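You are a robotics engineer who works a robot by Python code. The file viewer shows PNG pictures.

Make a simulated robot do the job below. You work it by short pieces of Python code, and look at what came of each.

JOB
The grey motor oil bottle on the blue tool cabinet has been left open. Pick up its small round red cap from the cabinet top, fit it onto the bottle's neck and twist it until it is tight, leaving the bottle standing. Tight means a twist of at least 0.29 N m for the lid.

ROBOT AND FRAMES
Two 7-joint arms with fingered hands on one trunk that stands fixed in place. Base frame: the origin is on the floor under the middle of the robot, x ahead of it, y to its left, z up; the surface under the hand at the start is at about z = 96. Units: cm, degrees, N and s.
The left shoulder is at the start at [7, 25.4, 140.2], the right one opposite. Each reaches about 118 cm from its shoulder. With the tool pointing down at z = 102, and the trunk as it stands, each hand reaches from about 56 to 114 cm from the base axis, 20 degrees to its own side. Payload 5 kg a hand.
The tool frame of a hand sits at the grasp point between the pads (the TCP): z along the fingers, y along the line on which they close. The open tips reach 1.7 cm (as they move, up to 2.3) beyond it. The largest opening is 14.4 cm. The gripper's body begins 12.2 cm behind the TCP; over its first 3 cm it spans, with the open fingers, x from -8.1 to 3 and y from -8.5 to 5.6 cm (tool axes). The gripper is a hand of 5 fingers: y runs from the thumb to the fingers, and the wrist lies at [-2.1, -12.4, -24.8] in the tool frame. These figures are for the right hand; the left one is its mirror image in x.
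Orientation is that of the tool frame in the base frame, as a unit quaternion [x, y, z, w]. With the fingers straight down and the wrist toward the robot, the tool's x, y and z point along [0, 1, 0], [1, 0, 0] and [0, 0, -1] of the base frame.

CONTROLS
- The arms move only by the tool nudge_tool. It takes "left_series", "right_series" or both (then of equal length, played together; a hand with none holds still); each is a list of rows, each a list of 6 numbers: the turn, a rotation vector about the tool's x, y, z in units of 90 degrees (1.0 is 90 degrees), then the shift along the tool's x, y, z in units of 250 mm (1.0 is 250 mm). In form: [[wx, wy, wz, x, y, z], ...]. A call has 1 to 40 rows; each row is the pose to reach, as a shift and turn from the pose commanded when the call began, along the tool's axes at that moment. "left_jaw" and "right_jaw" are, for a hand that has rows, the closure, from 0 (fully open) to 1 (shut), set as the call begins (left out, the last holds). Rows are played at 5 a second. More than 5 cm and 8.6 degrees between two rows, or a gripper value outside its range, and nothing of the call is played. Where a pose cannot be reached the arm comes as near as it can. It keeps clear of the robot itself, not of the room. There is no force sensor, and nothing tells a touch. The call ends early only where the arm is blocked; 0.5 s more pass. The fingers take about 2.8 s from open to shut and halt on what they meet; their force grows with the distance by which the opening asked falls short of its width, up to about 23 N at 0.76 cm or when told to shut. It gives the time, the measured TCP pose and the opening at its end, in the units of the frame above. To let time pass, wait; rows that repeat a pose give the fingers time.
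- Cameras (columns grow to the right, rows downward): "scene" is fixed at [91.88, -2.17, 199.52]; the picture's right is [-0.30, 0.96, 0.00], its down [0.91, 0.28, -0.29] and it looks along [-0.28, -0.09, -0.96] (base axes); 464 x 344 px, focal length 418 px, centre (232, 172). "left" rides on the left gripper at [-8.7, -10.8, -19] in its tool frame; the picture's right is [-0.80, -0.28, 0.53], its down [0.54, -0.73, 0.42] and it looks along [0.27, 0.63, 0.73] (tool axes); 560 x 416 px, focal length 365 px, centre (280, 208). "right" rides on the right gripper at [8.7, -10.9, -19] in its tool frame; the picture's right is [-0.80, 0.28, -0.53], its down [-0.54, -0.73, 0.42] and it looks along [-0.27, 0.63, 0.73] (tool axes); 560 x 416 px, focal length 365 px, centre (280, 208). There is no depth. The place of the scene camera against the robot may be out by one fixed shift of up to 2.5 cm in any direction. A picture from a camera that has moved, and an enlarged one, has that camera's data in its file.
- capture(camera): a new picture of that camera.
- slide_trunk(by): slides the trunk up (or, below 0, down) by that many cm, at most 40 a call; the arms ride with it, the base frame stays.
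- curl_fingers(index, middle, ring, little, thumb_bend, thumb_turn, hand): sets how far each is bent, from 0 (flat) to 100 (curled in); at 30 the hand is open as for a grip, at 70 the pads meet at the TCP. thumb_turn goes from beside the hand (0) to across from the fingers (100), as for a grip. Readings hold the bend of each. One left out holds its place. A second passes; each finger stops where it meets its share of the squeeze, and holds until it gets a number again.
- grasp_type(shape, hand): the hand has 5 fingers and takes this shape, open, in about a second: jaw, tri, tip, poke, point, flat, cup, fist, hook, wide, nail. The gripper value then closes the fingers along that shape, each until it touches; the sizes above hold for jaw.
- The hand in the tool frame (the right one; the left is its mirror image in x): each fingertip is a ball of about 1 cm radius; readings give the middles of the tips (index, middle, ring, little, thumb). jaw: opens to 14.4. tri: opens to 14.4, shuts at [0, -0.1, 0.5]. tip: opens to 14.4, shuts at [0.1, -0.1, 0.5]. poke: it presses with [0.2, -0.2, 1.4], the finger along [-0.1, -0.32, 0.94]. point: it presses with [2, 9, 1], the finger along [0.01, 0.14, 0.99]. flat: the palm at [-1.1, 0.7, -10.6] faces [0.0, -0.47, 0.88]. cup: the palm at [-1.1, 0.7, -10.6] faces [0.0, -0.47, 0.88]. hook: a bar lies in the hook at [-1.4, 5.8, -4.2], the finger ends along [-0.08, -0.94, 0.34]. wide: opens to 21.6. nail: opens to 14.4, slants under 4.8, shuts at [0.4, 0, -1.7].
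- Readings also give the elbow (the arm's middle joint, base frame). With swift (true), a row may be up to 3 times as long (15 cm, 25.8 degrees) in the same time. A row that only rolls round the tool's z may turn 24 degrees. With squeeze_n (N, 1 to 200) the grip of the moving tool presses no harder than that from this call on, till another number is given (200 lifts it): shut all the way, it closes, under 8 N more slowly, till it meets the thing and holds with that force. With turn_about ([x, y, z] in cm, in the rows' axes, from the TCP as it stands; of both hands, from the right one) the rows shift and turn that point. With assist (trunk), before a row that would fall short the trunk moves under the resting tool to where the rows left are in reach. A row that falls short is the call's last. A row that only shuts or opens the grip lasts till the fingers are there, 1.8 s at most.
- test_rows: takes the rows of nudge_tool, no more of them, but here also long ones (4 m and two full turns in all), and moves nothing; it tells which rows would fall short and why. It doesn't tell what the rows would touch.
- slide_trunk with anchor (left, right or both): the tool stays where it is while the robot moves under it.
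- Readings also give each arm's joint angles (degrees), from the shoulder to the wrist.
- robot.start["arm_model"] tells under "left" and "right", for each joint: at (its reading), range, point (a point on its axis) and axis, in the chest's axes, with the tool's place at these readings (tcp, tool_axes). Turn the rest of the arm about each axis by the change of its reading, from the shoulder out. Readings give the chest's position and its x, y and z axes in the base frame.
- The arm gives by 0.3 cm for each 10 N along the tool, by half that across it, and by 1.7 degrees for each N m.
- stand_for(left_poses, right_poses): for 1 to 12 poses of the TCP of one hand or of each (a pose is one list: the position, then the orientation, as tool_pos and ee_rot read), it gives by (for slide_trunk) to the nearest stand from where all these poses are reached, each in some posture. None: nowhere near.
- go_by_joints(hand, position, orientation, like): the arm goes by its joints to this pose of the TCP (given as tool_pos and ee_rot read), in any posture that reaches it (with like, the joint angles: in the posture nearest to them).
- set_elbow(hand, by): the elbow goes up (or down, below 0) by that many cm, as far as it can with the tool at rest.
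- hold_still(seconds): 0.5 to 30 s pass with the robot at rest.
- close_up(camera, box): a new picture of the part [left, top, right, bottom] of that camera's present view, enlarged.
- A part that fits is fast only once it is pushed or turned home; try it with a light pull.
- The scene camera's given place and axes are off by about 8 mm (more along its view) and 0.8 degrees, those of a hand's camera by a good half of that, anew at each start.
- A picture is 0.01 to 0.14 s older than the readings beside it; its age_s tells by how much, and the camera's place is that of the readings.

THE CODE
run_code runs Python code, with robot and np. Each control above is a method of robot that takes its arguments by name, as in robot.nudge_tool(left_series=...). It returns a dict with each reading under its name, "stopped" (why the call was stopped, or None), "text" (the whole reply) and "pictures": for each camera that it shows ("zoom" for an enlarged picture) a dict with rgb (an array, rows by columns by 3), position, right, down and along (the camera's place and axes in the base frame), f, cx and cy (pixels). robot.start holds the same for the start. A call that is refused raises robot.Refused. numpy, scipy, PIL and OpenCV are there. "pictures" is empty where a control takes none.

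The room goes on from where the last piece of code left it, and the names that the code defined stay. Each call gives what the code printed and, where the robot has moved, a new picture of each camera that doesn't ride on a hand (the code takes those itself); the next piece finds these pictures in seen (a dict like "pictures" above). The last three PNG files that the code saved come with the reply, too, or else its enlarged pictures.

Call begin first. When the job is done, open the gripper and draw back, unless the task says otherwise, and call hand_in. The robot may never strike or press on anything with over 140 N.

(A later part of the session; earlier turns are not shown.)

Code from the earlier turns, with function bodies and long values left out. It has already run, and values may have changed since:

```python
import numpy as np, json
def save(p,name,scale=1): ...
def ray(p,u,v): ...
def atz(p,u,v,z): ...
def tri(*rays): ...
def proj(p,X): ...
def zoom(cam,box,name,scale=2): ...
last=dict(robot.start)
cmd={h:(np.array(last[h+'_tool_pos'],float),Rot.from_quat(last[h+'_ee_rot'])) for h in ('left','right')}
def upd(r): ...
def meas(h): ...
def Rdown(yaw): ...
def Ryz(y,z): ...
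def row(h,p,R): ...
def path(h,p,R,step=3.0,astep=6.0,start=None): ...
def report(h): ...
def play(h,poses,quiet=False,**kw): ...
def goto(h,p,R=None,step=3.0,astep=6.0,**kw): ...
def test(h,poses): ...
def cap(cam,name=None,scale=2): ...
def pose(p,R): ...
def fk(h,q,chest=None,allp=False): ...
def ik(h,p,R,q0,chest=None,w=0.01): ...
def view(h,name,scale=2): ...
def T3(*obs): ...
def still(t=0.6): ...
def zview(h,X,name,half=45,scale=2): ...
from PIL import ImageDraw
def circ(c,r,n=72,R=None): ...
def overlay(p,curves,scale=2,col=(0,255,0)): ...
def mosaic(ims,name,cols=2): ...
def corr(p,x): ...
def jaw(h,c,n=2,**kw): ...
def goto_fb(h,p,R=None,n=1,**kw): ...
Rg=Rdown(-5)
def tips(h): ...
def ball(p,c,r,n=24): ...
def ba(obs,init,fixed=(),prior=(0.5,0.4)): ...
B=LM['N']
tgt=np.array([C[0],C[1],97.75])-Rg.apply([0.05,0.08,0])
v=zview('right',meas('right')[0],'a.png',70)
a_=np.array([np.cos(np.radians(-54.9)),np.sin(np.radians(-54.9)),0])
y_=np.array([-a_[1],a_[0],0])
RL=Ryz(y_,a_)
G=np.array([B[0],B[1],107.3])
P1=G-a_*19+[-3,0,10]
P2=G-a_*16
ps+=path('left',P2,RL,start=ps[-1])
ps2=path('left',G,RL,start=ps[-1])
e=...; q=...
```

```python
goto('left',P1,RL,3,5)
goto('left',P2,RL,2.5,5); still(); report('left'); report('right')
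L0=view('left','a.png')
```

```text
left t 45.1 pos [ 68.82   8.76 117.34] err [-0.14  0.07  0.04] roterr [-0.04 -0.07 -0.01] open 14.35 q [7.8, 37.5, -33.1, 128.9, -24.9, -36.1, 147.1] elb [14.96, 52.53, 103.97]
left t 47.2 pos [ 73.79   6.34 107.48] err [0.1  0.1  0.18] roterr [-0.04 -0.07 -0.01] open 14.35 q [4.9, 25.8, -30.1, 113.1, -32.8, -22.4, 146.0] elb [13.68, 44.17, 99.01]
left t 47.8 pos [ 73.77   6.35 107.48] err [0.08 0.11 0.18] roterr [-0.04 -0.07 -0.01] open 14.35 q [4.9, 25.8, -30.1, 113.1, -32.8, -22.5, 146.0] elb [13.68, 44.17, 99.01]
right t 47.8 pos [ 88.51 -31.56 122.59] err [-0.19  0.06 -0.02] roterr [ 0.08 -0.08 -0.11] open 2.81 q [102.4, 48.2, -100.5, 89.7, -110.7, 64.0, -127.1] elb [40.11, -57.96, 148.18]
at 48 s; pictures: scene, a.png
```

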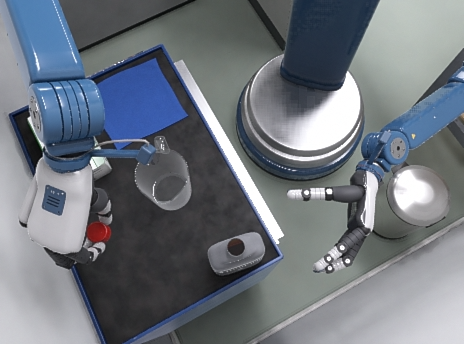

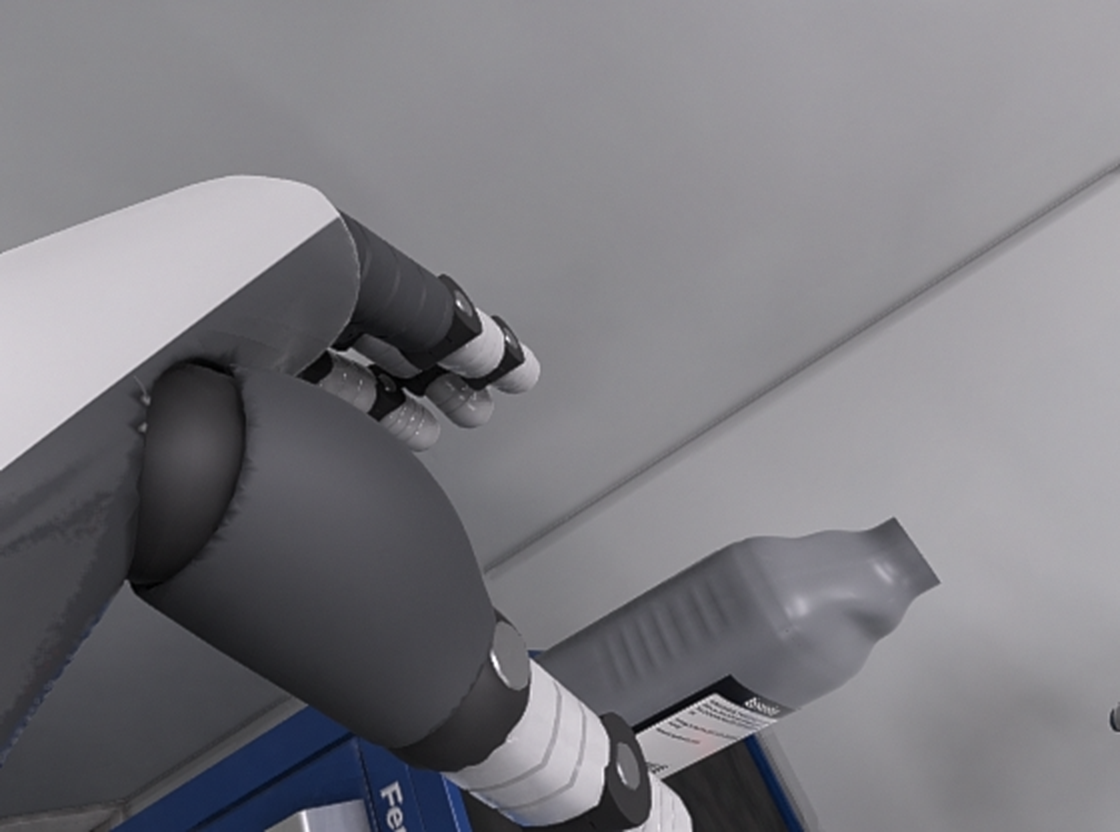

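```python
import cv2
def upright(p,X,half_cm=8,W=900,H=700):
    o=np.array(p['position']); d=np.array(X,float)-o; dz=d[2]; d[2]=0; D=np.linalg.norm(d); al=d/D; dn=np.array([0,0,-1.]); rt=np.cross(dn,al)
    f=H/2/half_cm*D
    q=dict(position=o,right=rt,down=dn,along=al,f=f,cx=W/2,cy=H/2+f*dz/D)
    K=lambda c:np.array([[c['f'],0,c['cx']-0.5],[0,c['f'],c['cy']-0.5],[0,0,1]])
    M=lambda c:np.array([c['right'],c['down'],c['along']])
    Hm=K(p)@M(p)@M(q).T@np.linalg.inv(K(q))
    q['rgb']=cv2.warpPerspective(np.asarray(p['rgb']).astype(np.uint8),Hm,(W,H),flags=cv2.INTER_CUBIC|cv2.WARP_INVERSE_MAP)
    return q
def grid(q,X,name=None,step=1.0,curves=()):
    im=overlay(q,curves,1); d=ImageDraw.Draw(im); X=np.array(X,float)
    for z in np.arange(90,135,step):
        u,v=proj(q,[X[0],X[1],z])
        if 0<v<im.height: d.line([0,v,25,v],fill=(255,255,0)); d.line([u-3,v,u+3,v],fill=(255,255,0)); d.text((28,v-5),'%.1f'%z,fill=(255,255,0))
    for s in np.arange(-12,12.1,step):
        u,v=proj(q,X+q['right']*s); d.line([u,0,u,15],fill=(255,255,0)); d.text((u-5,17),'%g'%s,fill=(255,255,0))
    if name: im.save(name)
    return im
LV=[zview('left',B-[0,0,3],None,85)]
q=upright(LV[0]['p'],B-[0,0,3],7); grid(q,B,'a.png',curves=[circ(B,1.7,24)])
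LV.append(zview('left',B,None,35))
q=upright(LV[1]['p'],B-[0,0,0.7],2.5); grid(q,B,'b.png',0.5,curves=[circ(B,1.7,24)])
zs=zoom('scene',[195,215,285,285],'zb.png',1)
```

```text
zb.png (344, 464, 3) {'position': array([ 91.88,  -2.17, 199.52]), 'right': array([-0.296 ,  0.9552,  0.    ]), 'down': array([ 0.9141,  0.2832, -0.2903]), 'along': array([-0.2773, -0.0859, -0.9569]), 'f': 2055.6, 'cx': 192.7, 'cy': -211.3, 'age_s': 0.106}
at 48 s; pictures: a.png, b.png, zb.png
```

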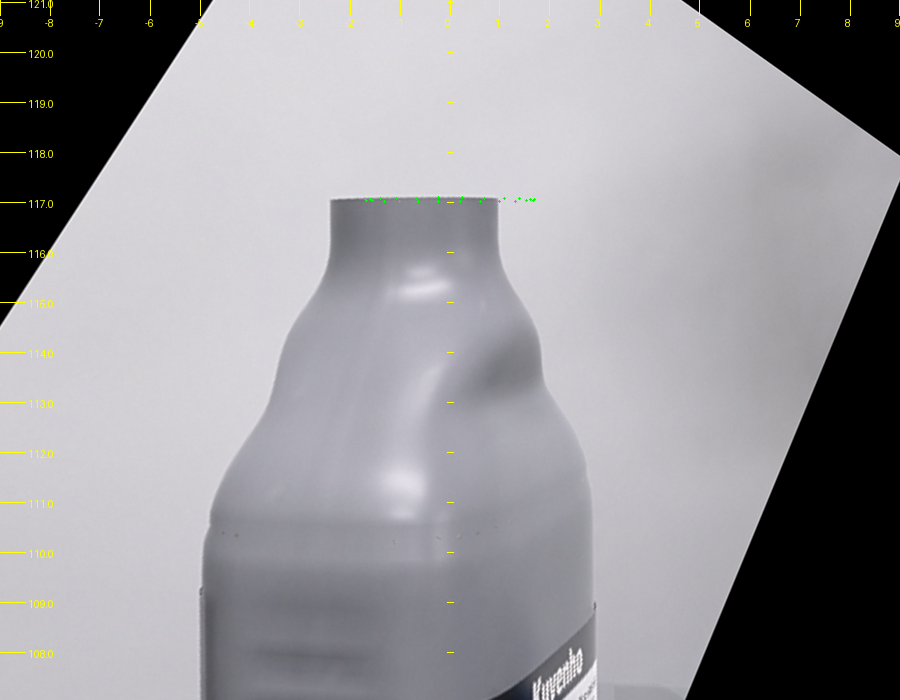

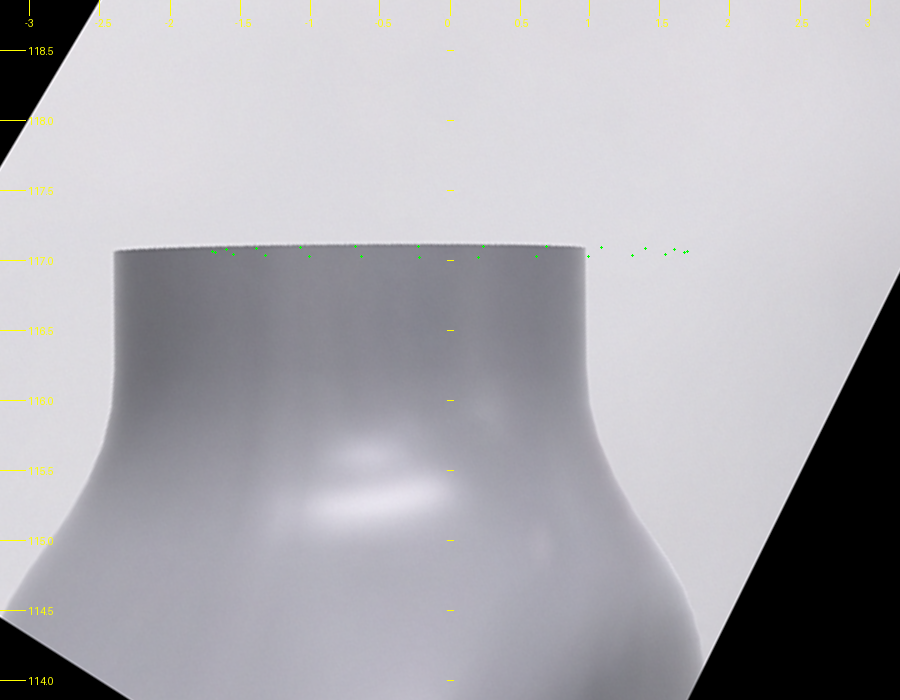

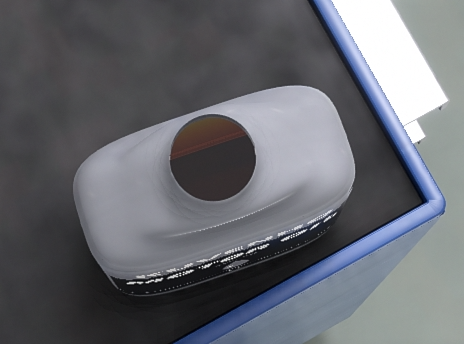

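```python
goto('left',G-a_*8,RL,2); still(); report('left')
LV.append(zview('left',B,None,40)); 
tl=tips('left'); LT=zview('left',tl[:2].mean(0),None,40)
overlay(LT['p'],[ball(LT['p'],t,1.0) for t in tl[:4]]).save('a.png')
mosaic([overlay(v['p'],[circ(B,1.69,24)],1) for v in LV[1:]],'b.png')
for v in LV[1:]: print(proj(v['p'],B))
print([proj(LT['p'],t)*2 for t in tl[:4]])
```

```text
left t 49.4 pos [ 78.38  -0.16 107.34] err [0.09 0.14 0.04] roterr [-0.04 -0.07 -0.01] open 14.35 q [11.7, 18.6, -34.2, 105.9, -34.4, -24.3, 144.4] elb [19.12, 38.28, 98.22]
left t 50.0 pos [ 78.41  -0.19 107.33] err [0.12 0.11 0.03] roterr [-0.04 -0.07 -0.01] open 14.35 q [11.7, 18.6, -34.2, 105.9, -34.4, -24.4, 144.3] elb [19.13, 38.58, 97.97]
[282.89693333 208.35096375]
[282.6227777  208.05508215]
[array([695.27466791, 328.53515862]), array([435.88892749, 504.4639163 ]), array([152.50130831, 623.70889144]), array([-310.3141957 ,  671.19993046])]
at 50 s; pictures: scene, a.png, b.png
```

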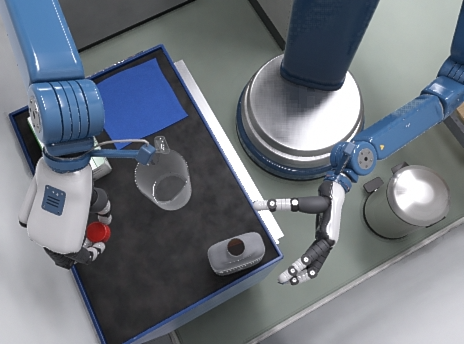

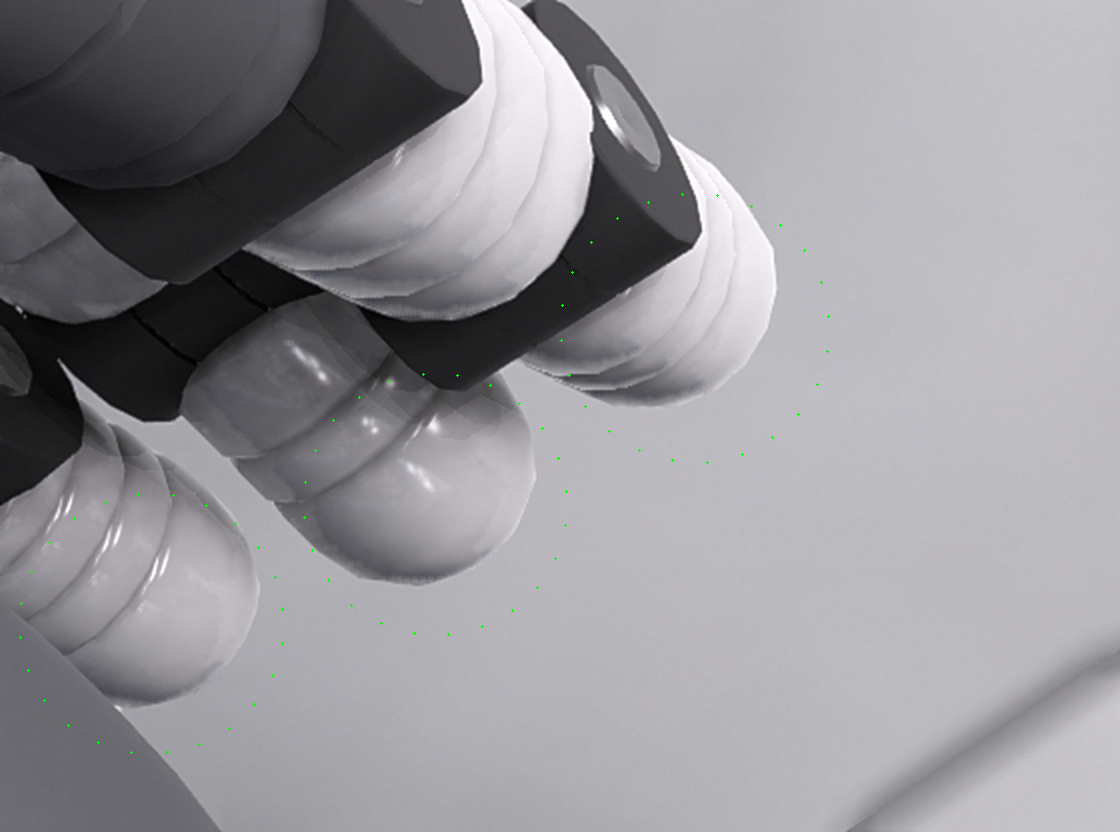

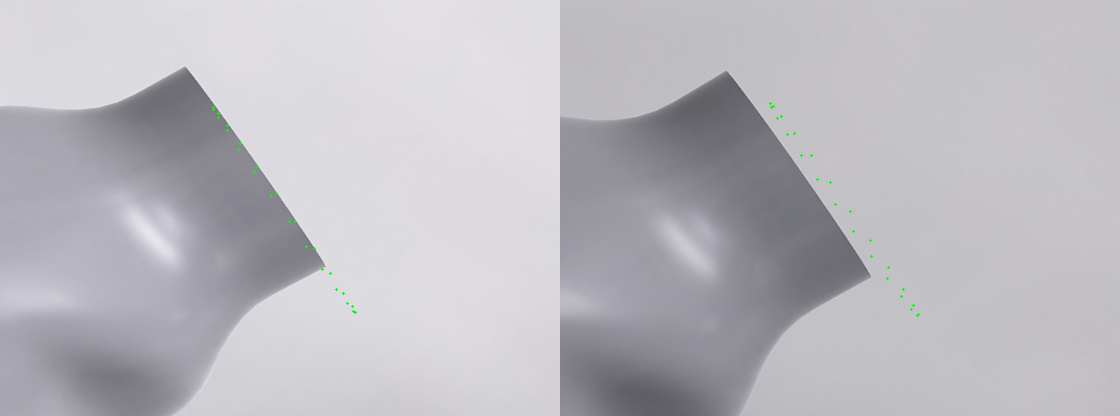

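```python
fixL=[(tl[0],LT['p'],650/2,280/2,.12),(tl[1],LT['p'],412/2,460/2,.12),(tl[2],LT['p'],135/2,582/2,.12),(B,LV[1]['p'],255,167,.15),(B,LV[2]['p'],799-560,174,.15)]
XL,_=ba([],{},fixL)
Gg=G-a_*1.0
goto('left',Gg,RL,1.5); still(); report('left')
LV.append(zview('left',B,None,45)); 
q=upright(corr(LV[-1]['p'],XL),B-[0,0,0.7],2.5); grid(q,B,'b.png',0.5,curves=[circ(B,1.69,24)])
view('left','a.png')
zs=zoom('scene',[180,170,330,300],'zb.png',2)
```

```text
cam [-0.24  0.09  0.29  0.23  0.25 -0.42] [0.41 0.39 0.31 0.22 0.21 0.19]
[[0.6, 0.2], [-0.4, -0.1], [-0.5, -0.3], [-0.5, 0.4], [1.0, 0.0]]
left t 51.6 pos [ 82.24  -6.01 107.33] err [-0.07  0.02  0.03] roterr [-0.04 -0.07 -0.01] open 14.35 q [16.4, 11.3, -35.5, 98.1, -36.6, -24.0, 143.1] elb [22.64, 32.54, 97.83]
left t 52.2 pos [ 82.25  -6.04 107.31] err [-0.06 -0.01  0.01] roterr [-0.04 -0.07 -0.01] open 14.35 q [16.4, 11.3, -35.5, 98.1, -36.6, -24.0, 143.1] elb [22.72, 32.4, 97.63]
zb.png (344, 464, 3) {'position': array([ 91.88,  -2.17, 199.52]), 'right': array([-0.296 ,  0.9552,  0.    ]), 'down': array([ 0.9141,  0.2832, -0.2903]), 'along': array([-0.2773, -0.0859, -0.9569]), 'f': 1106.9, 'cx': 171.1, 'cy': 5.3, 'age_s': 0.063}
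at 52 s; pictures: scene, b.png, a.png, zb.png
```

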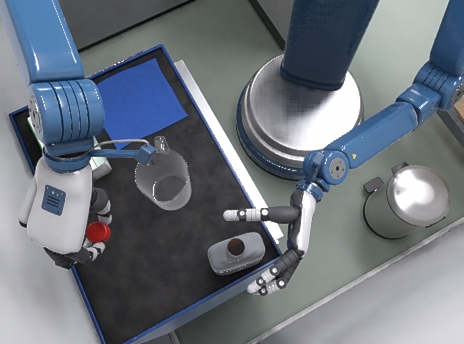

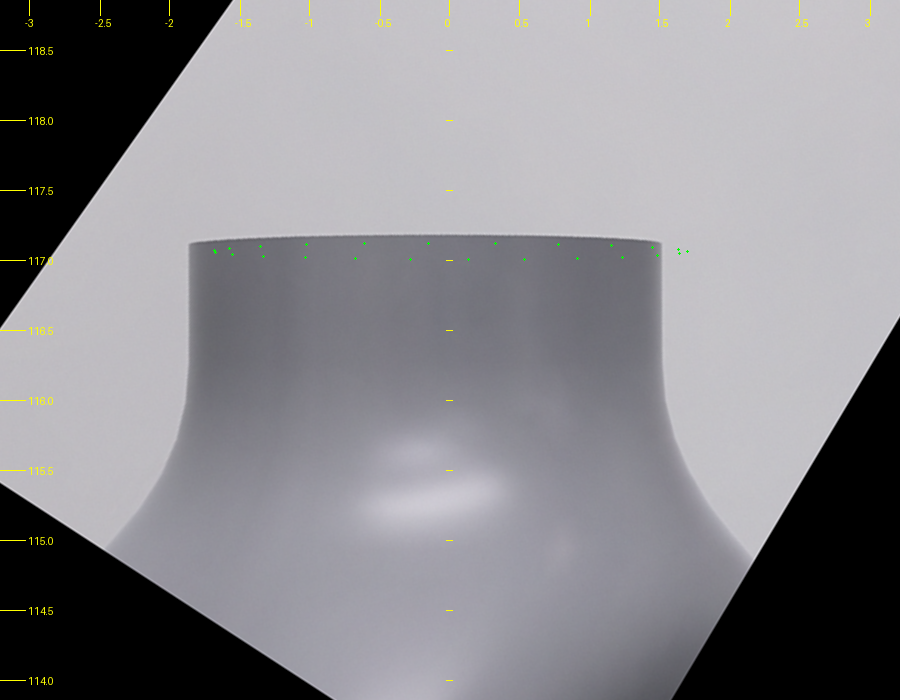

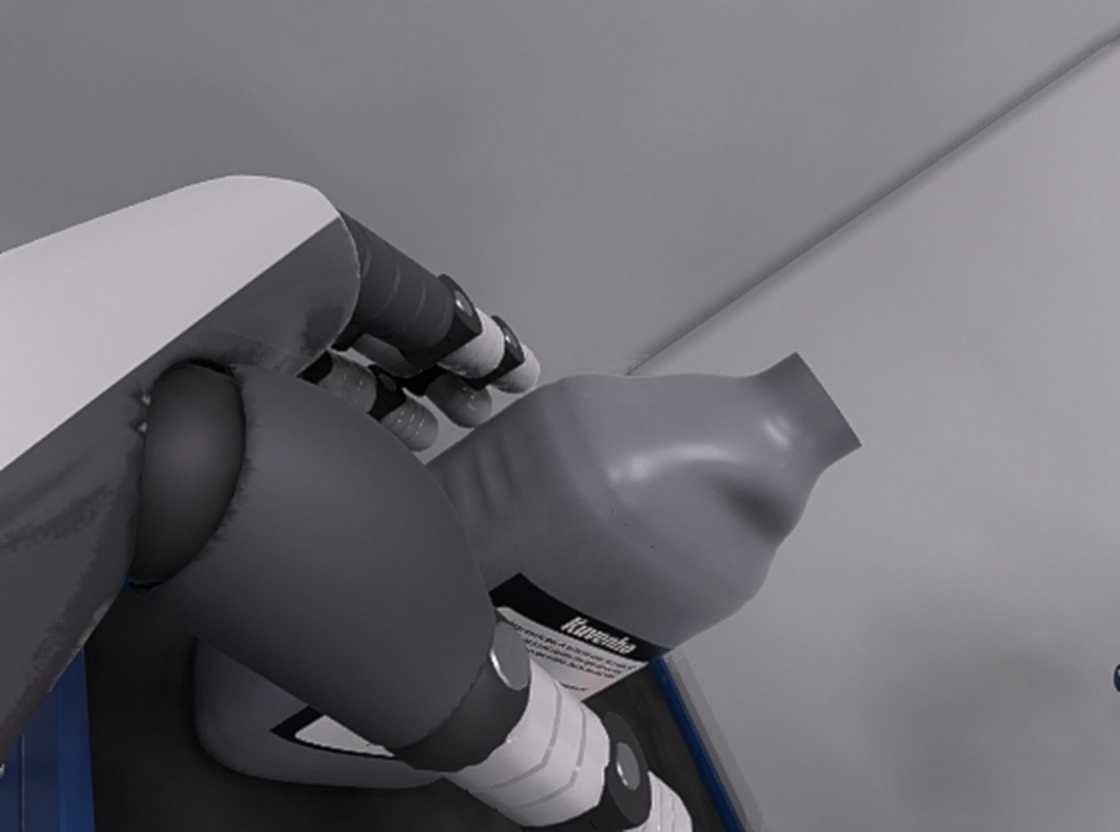

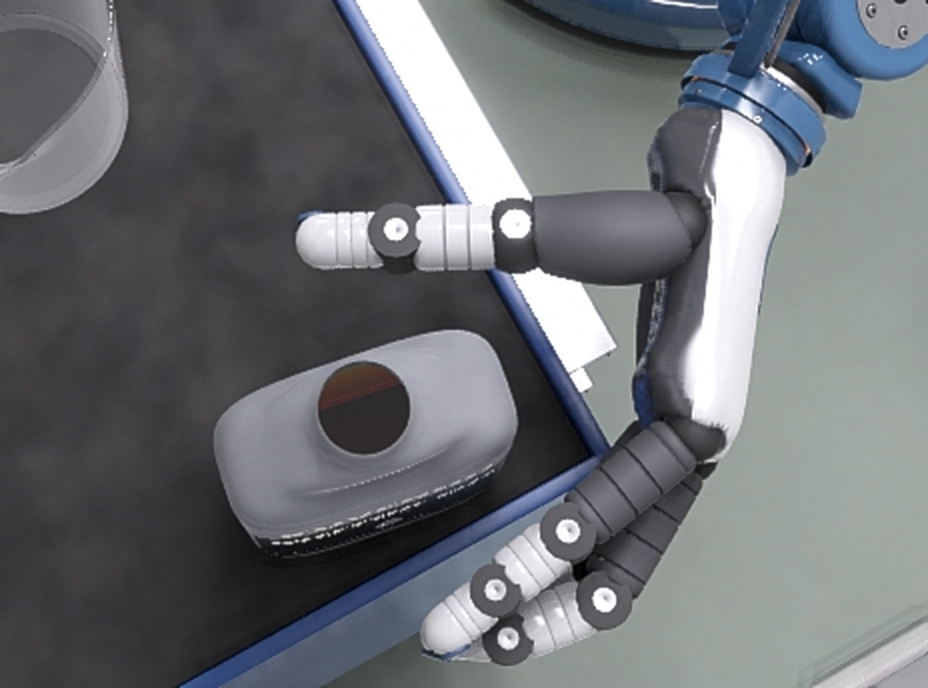

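```python
jaw('left',0.47,n=4,squeeze_n=7); report('left')
zs=zoom('scene',[180,190,310,300],'zb.png',2)
view('left','a.png')
```

```text
left jaw 0.47 open 7.59 bend [49.0, 49.0, 49.0, 49.0, 49.0, 100.0] tips [[-0.78, 4.81, 0.56], [1.48, 4.88, 0.55], [3.94, 4.87, 0.05], [5.98, 5.23, -1.66], [-0.05, -4.89, 0.31]]
left t 54.7 pos [ 82.24  -6.02 107.31] err [-0.07  0.01  0.01] roterr [-0.04 -0.07 -0.01] open 7.59 q [16.4, 11.3, -35.5, 98.1, -36.6, -24.0, 143.1] elb [22.8, 32.54, 97.81]
zb.png (344, 464, 3) {'position': array([ 91.88,  -2.17, 199.52]), 'right': array([-0.296 ,  0.9552,  0.    ]), 'down': array([ 0.9141,  0.2832, -0.2903]), 'along': array([-0.2773, -0.0859, -0.9569]), 'f': 1308.1, 'cx': 191.3, 'cy': -56.3, 'age_s': 0.083}
at 55 s; pictures: scene, zb.png, a.png
```

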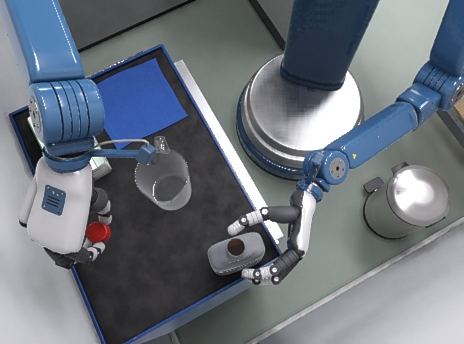

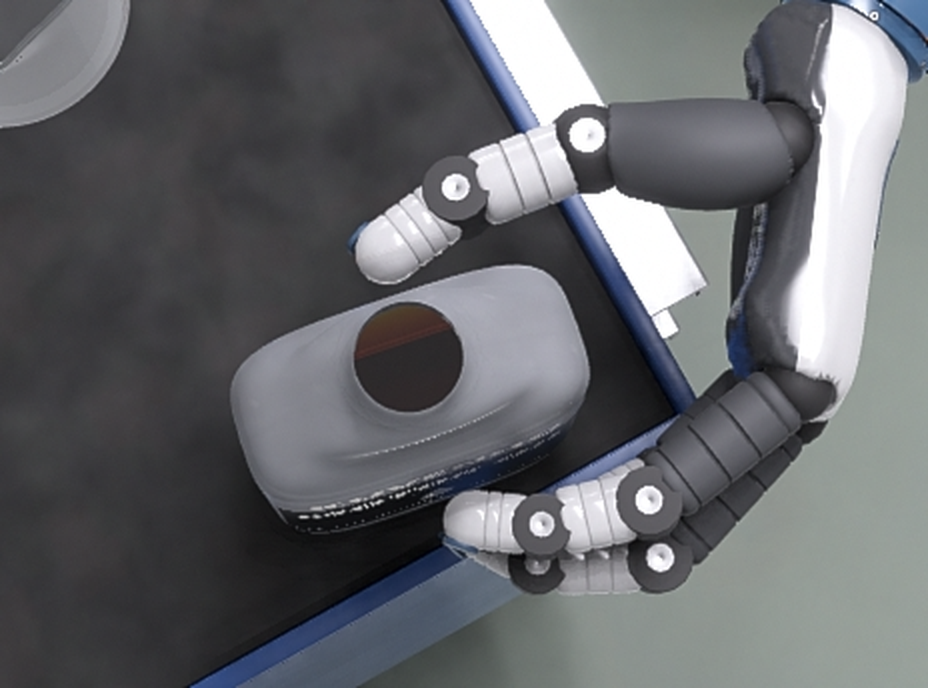

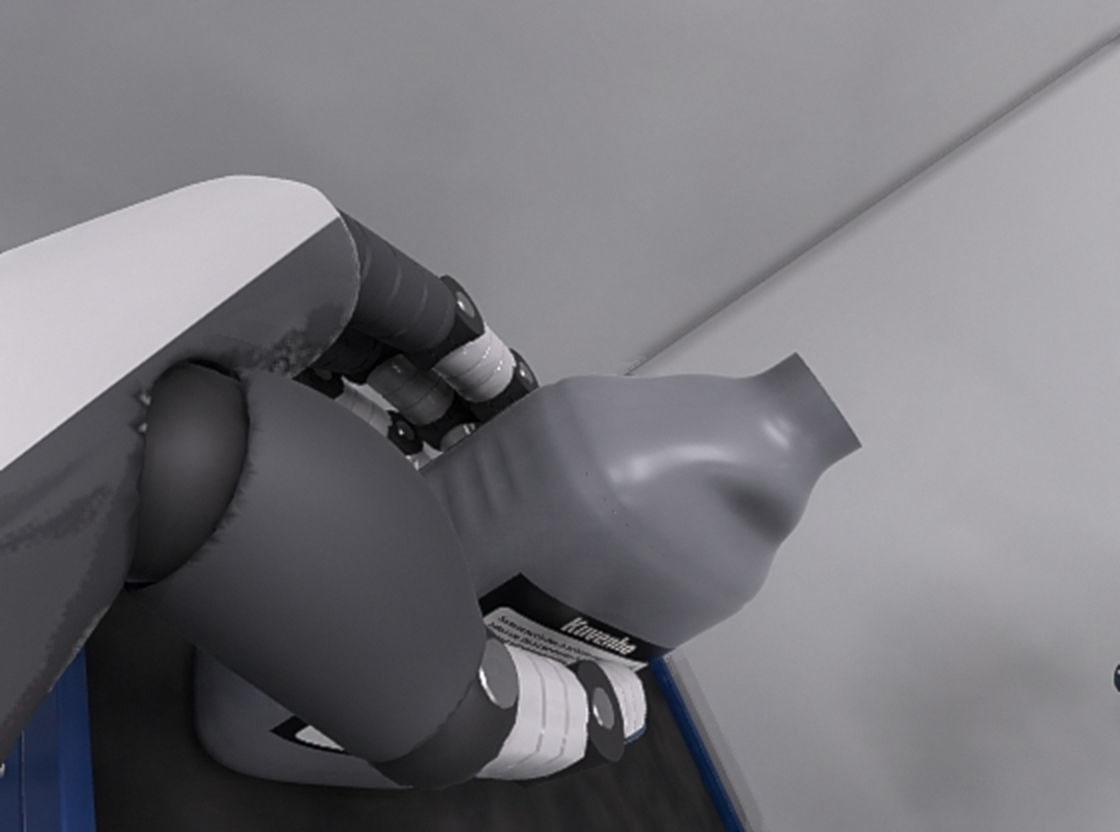

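```python
r=upd(robot.curl_fingers(index=70,middle=70,thumb_bend=70,hand='left')); print(r['stopped'],last['left_bend'],last['left_fingertips'],last['left_opening'])
still(1.0); print(last['left_bend'],last['left_fingertips'],last['left_opening']); report('left')
def side(X=None,name='b.png',half=45,cm=2.5,curves=()):
    X=B if X is None else np.array(X)
    v=zview('left',X,None,half); q=upright(corr(v['p'],XL),X,cm); grid(q,B,name,0.5,curves=curves); return q
q=side(B-[0,0,0.7],curves=[circ(B,1.69,24)])
zs=zoom('scene',[180,190,310,300],'zb.png',2)
```

```text
None [50.0, 50.0, 49.0, 49.0, 61.0, 100.0] [[-1.23, 4.35, 0.79], [1.72, 4.4, 0.95], [3.94, 4.87, 0.05], [5.98, 5.23, -1.66], [-0.01, -3.21, 0.63]] 6.1
[50.0, 50.0, 49.0, 49.0, 62.0, 100.0] [[-1.23, 4.35, 0.79], [1.7, 4.28, 1.09], [3.94, 4.87, 0.05], [5.98, 5.23, -1.66], [0.01, -3.15, 0.6]] 6.07
left t 57.0 pos [ 82.2   -6.01 107.31] err [-0.11  0.02  0.01] roterr [ 0.03 -0.11 -0.08] open 6.07 q [16.4, 11.3, -35.5, 98.1, -36.6, -24.1, 143.1] elb [22.8, 32.54, 97.81]
zb.png (344, 464, 3) {'position': array([ 91.88,  -2.17, 199.52]), 'right': array([-0.296 ,  0.9552,  0.    ]), 'down': array([ 0.9141,  0.2832, -0.2903]), 'along': array([-0.2773, -0.0859, -0.9569]), 'f': 1308.1, 'cx': 191.3, 'cy': -56.3, 'age_s': 0.07}
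at 57 s; pictures: scene, b.png, zb.png
```

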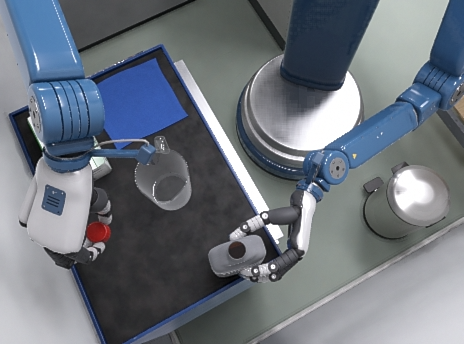

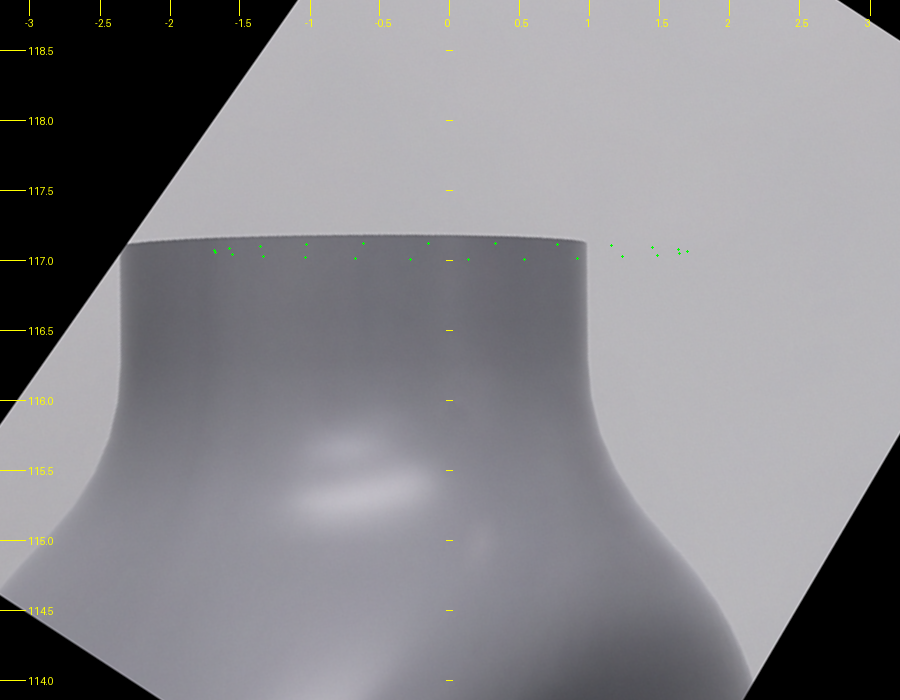

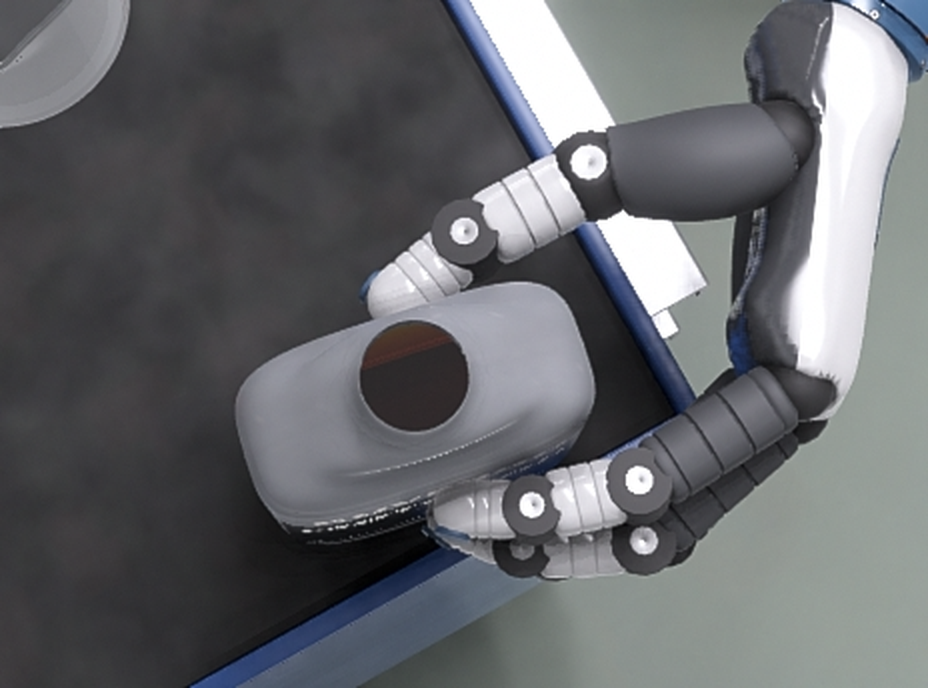

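```python
still(2.0); print(last['left_bend'],last['left_fingertips'],last['left_opening'])
play('left',[cmd['left']]*4,squeeze_n=18); print(last['left_bend'],last['left_fingertips'],last['left_opening'],last['left_shape'])
still(2.0); print(last['left_bend'],last['left_fingertips'],last['left_opening'])
q=side(B-[0,0,0.7]+y_*0.6,curves=[circ(B+y_*0.6,1.69,24)],half=55)
zs=zoom('scene',[180,190,310,300],'zb.png',2)
```

```text
[50.0, 50.0, 49.0, 49.0, 62.0, 100.0] [[-1.23, 4.35, 0.79], [1.7, 4.28, 1.09], [3.94, 4.87, 0.05], [5.98, 5.23, -1.66], [0.01, -3.15, 0.6]] 6.07
left t 59.8 pos [ 82.2   -6.02 107.32] err [-0.11  0.01  0.02] roterr [ 0.03 -0.11 -0.08] open 6.07 q [16.4, 11.3, -35.5, 98.1, -36.6, -24.1, 143.1] elb [22.8, 32.54, 97.81]
[50.0, 50.0, 49.0, 49.0, 62.0, 100.0] [[-1.23, 4.35, 0.79], [1.7, 4.28, 1.09], [3.94, 4.87, 0.05], [5.98, 5.23, -1.66], [0.01, -3.15, 0.6]] 6.07 fingers
[50.0, 50.0, 49.0, 49.0, 62.0, 100.0] [[-1.23, 4.35, 0.79], [1.7, 4.28, 1.09], [3.94, 4.87, 0.05], [5.98, 5.23, -1.66], [0.01, -3.15, 0.6]] 6.07
zb.png (344, 464, 3) {'position': array([ 91.88,  -2.17, 199.52]), 'right': array([-0.296 ,  0.9552,  0.    ]), 'down': array([ 0.9141,  0.2832, -0.2903]), 'along': array([-0.2773, -0.0859, -0.9569]), 'f': 1308.1, 'cx': 191.3, 'cy': -56.3, 'age_s': 0.061}
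at 62 s; pictures: scene, b.png, zb.png
```

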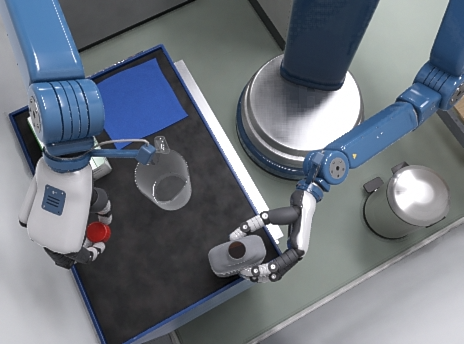

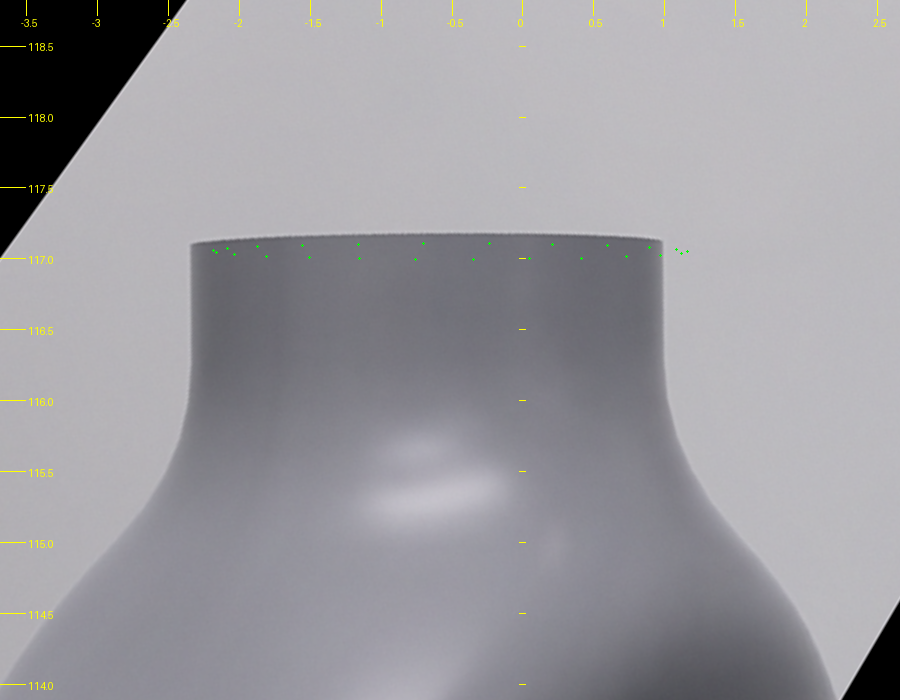

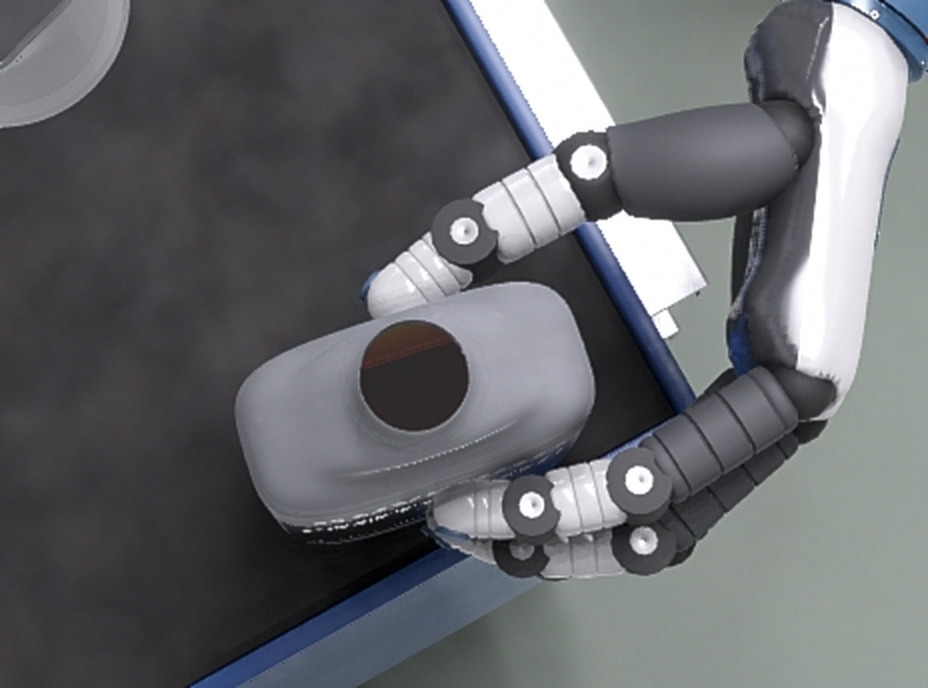

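```python
r=upd(robot.curl_fingers(index=70,middle=70,thumb_bend=70,hand='left')); print(r['stopped'],last['left_bend'],last['left_fingertips'],last['left_opening'])
still(2.0); print(last['left_bend'],last['left_fingertips'],last['left_opening']); report('left')
q=side(B-[0,0,0.7]+y_*0.6,curves=[circ(B+y_*0.6,1.69,24)],half=55)
zs=zoom('scene',[180,190,310,300],'zb.png',2)
```

```text
None [51.0, 51.0, 49.0, 49.0, 64.0, 100.0] [[-1.04, 4.19, 0.81], [1.62, 4.25, 1.01], [3.94, 4.87, 0.05], [5.98, 5.23, -1.66], [-0.03, -3.09, 0.72]] 5.92
[51.0, 51.0, 49.0, 49.0, 64.0, 100.0] [[-1.04, 4.19, 0.81], [1.62, 4.25, 1.01], [3.94, 4.87, 0.05], [5.98, 5.23, -1.66], [-0.03, -3.09, 0.72]] 5.92
left t 64.7 pos [ 82.22  -6.01 107.33] err [-0.09  0.02  0.03] roterr [-0.   -0.18 -0.12] open 5.92 q [16.3, 11.3, -35.5, 98.1, -36.7, -23.9, 143.1] elb [22.8, 32.54, 97.81]
zb.png (344, 464, 3) {'position': array([ 91.88,  -2.17, 199.52]), 'right': array([-0.296 ,  0.9552,  0.    ]), 'down': array([ 0.9141,  0.2832, -0.2903]), 'along': array([-0.2773, -0.0859, -0.9569]), 'f': 1308.1, 'cx': 191.3, 'cy': -56.3, 'age_s': 0.099}
at 65 s; pictures: scene, b.png, zb.png
```

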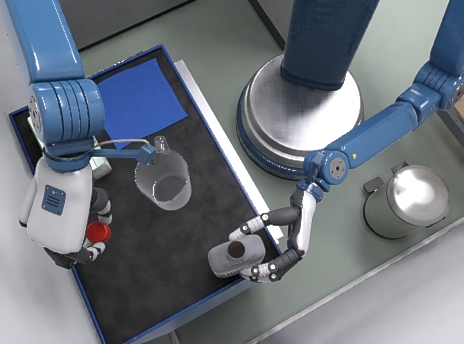

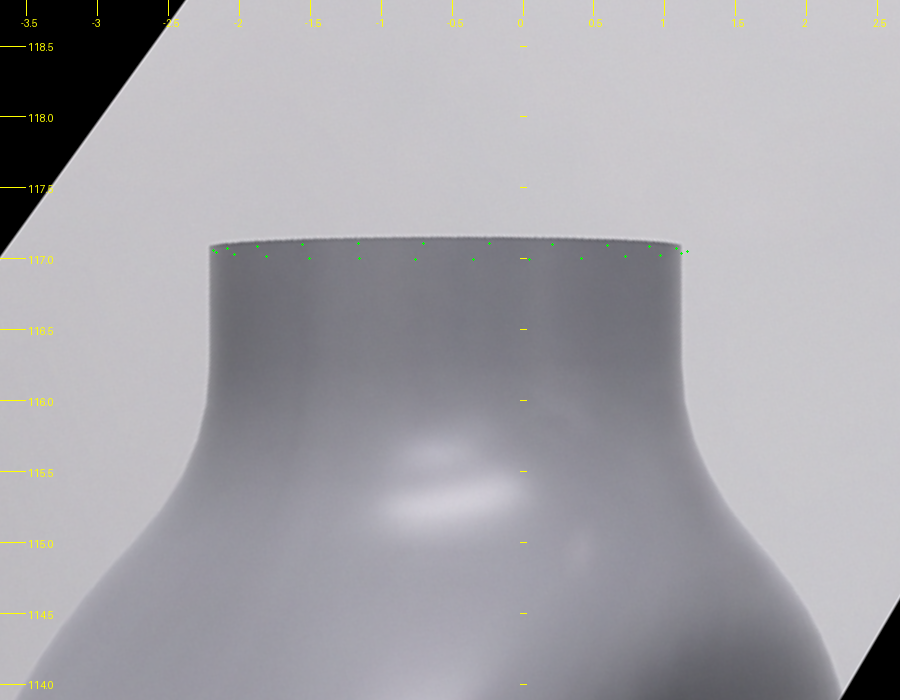

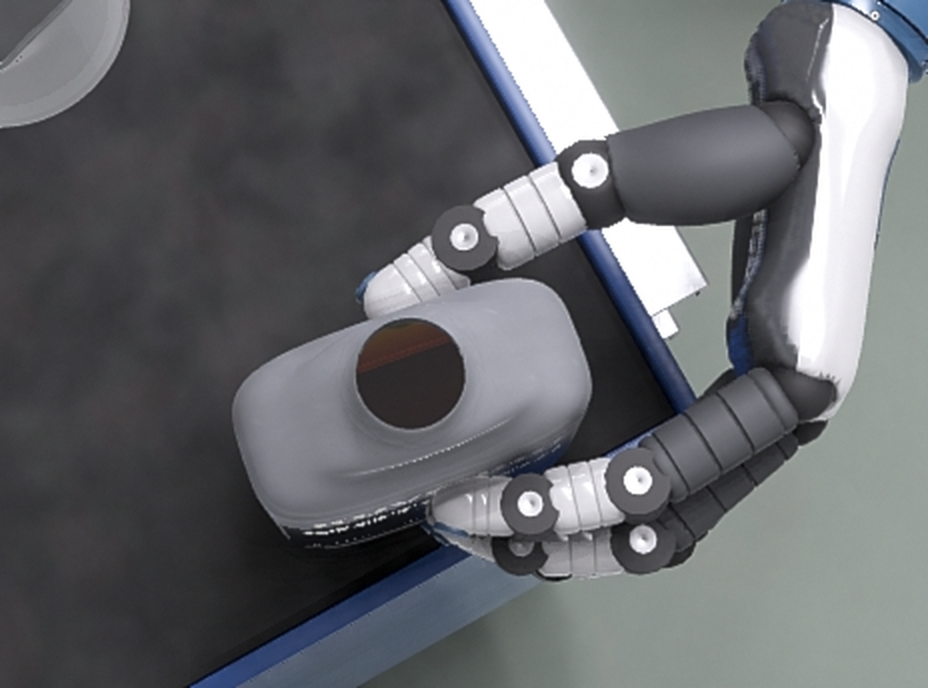

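```python
B0=B.copy()
d=atz(zs,410.5/2,374/2,117.06)-atz(zs,408/2,357/2,117.06); B=B0+d; print(B)
R30=Rdown(30)
goto('right',[B[0]+2,B[1]-8,124],Rdown(15),2.5,4,quiet=True)
goto('right',[B[0],B[1],122],R30,2,4); still(1.0); report('right'); print(last['right_fingertips']); report('left')
sv=zview('left',B+[0,0,2],None,80); q=upright(corr(sv['p'],XL),B+[0,0,2],4); grid(q,B,'b.png',0.5,curves=[circ(B,1.69,24)])
g2=zview('right',B+[0,0,3],'a.png',70)
```

```text
[ 83.36438216  -6.6216327  117.0590955 ]
right t 68.7 pos [ 83.36  -6.33 122.09] err [-0.    0.29  0.09] roterr [-0.23 -0.4   0.1 ] open 2.77 q [99.2, 34.7, -96.0, 93.5, -103.1, 56.8, -145.6] elb [46.84, -49.15, 147.71]
right t 69.7 pos [ 83.27  -6.32 122.06] err [-0.09  0.3   0.06] roterr [-0.02 -0.26 -0.  ] open 2.77 q [99.2, 34.8, -96.0, 93.5, -103.0, 56.7, -145.5] elb [46.84, -49.15, 147.71]
[[1.29, 2.13, 0.61], [-1.29, 2.41, 0.52], [-3.61, -0.52, -9.35], [-5.33, -0.72, -10.03], [0.03, -2.9, 0.43]]
left t 69.7 pos [ 82.23  -6.   107.32] err [-0.08  0.03  0.02] roterr [-0.   -0.18 -0.12] open 5.92 q [16.3, 11.2, -35.4, 98.0, -36.8, -23.8, 143.1] elb [22.37, 32.46, 98.01]
at 70 s; pictures: scene, b.png, a.png
```

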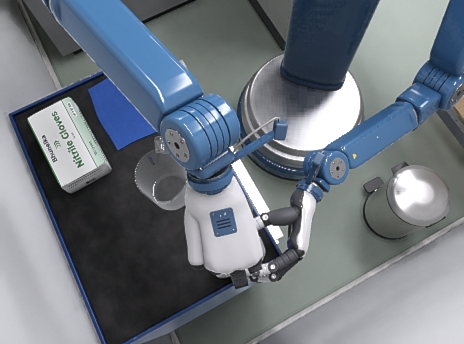

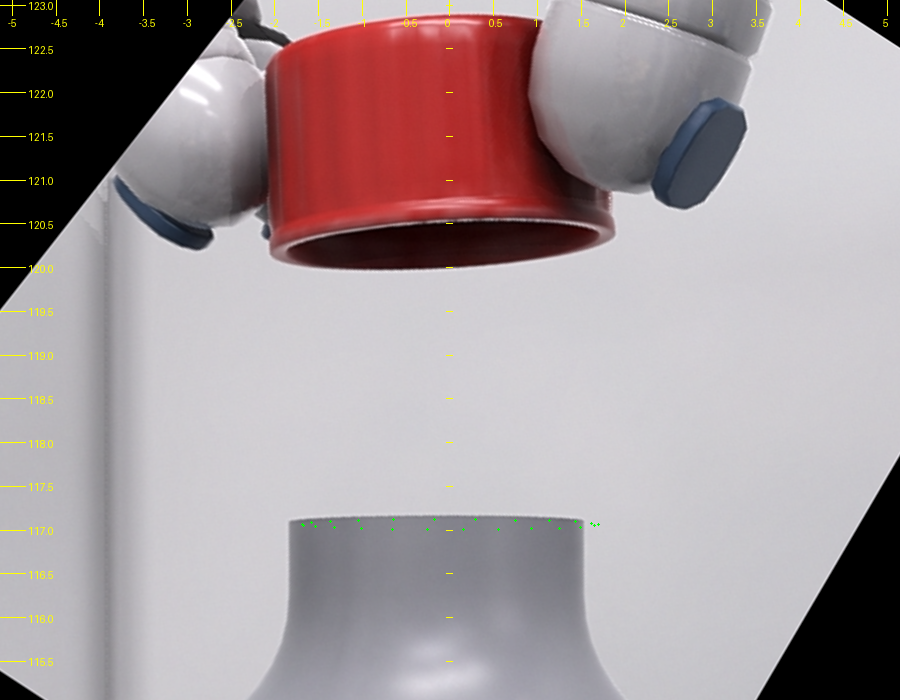

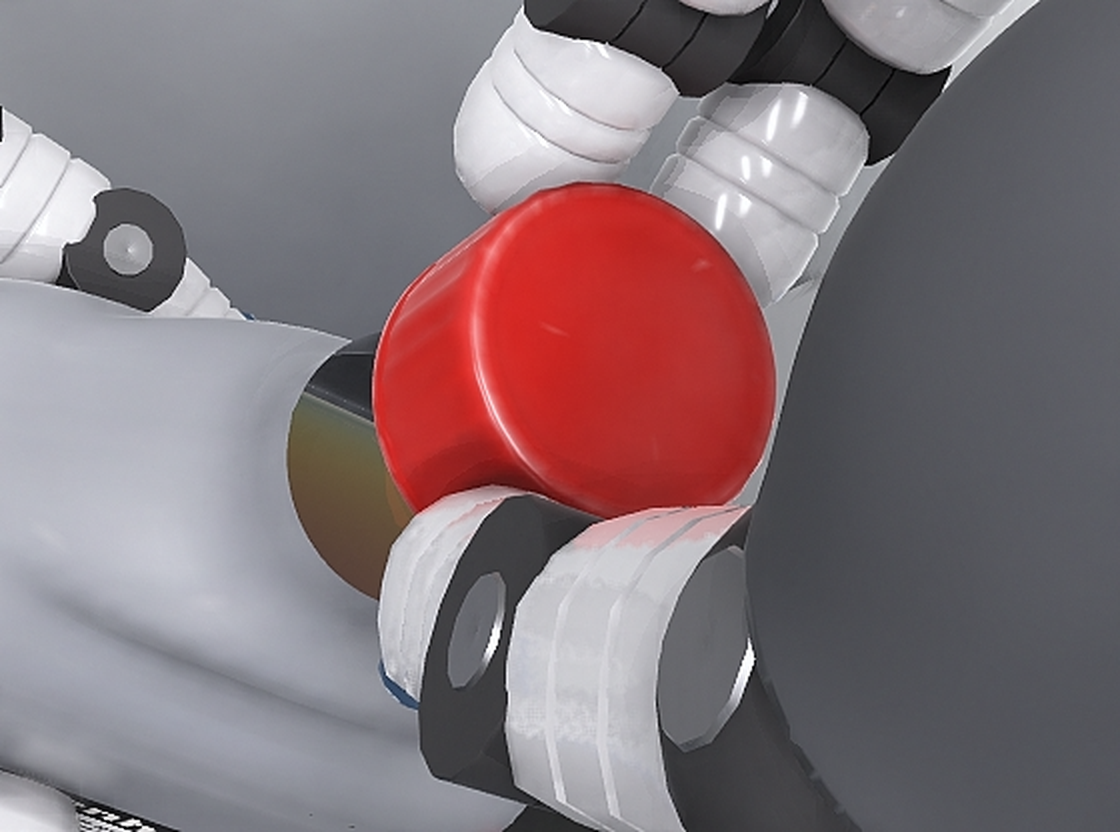

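```python
SV=[]
def capview(name=None,zc=2.6,half=80,cm=4):
    sv=zview('left',B+[0,0,zc],None,half); sv['rpose']=meas('right'); q=upright(corr(sv['p'],XL),B+[0,0,zc],cm); sv['q']=q; sv['im']=grid(q,B,name,0.5); SV.append(sv); return sv
capview('a.png')
goto('right',[B[0],B[1],122],Rdown(-15),2,5); still(0.8); report('right'); capview('b.png'); g3=zview('right',B+[0,0,3],None,70)
goto('right',[B[0],B[1],122],Rdown(-60),2,5); still(0.8); report('right'); capview('c.png'); g4=zview('right',B+[0,0,3],None,70); report('left')
```

```text
right t 72.6 pos [ 83.21  -6.42 122.01] err [-0.15  0.2   0.01] roterr [ 0.09  0.07 -0.11] open 2.77 q [103.0, 26.7, -100.5, 94.5, -116.1, 80.4, -93.7] elb [49.57, -43.46, 150.67]
right t 73.4 pos [ 83.21  -6.41 122.  ] err [-0.15  0.21  0.  ] roterr [ 0.09  0.07 -0.11] open 2.8 q [103.0, 26.7, -100.5, 94.5, -116.1, 80.3, -93.7] elb [49.57, -43.46, 150.67]
right t 75.7 pos [ 83.19  -6.33 122.01] err [-0.17  0.29  0.01] roterr [ 0.25 -0.05 -0.2 ] open 2.81 q [104.1, 14.4, -103.8, 80.4, -106.0, 102.6, -57.8] elb [51.88, -33.6, 152.0]
right t 76.5 pos [ 83.18  -6.35 122.01] err [-0.18  0.27  0.01] roterr [ 0.28 -0.16  0.02] open 2.91 q [104.1, 14.4, -103.8, 80.4, -106.0, 102.6, -57.9] elb [52.13, -33.8, 152.27]
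left t 76.5 pos [ 82.3   -5.89 107.35] err [-0.01  0.14  0.05] roterr [-0.11 -0.22 -0.15] open 5.92 q [16.6, 11.6, -36.0, 98.0, -37.3, -24.2, 144.2] elb [22.89, 33.0, 98.01]
at 76 s; pictures: scene, a.png, b.png, c.png
```

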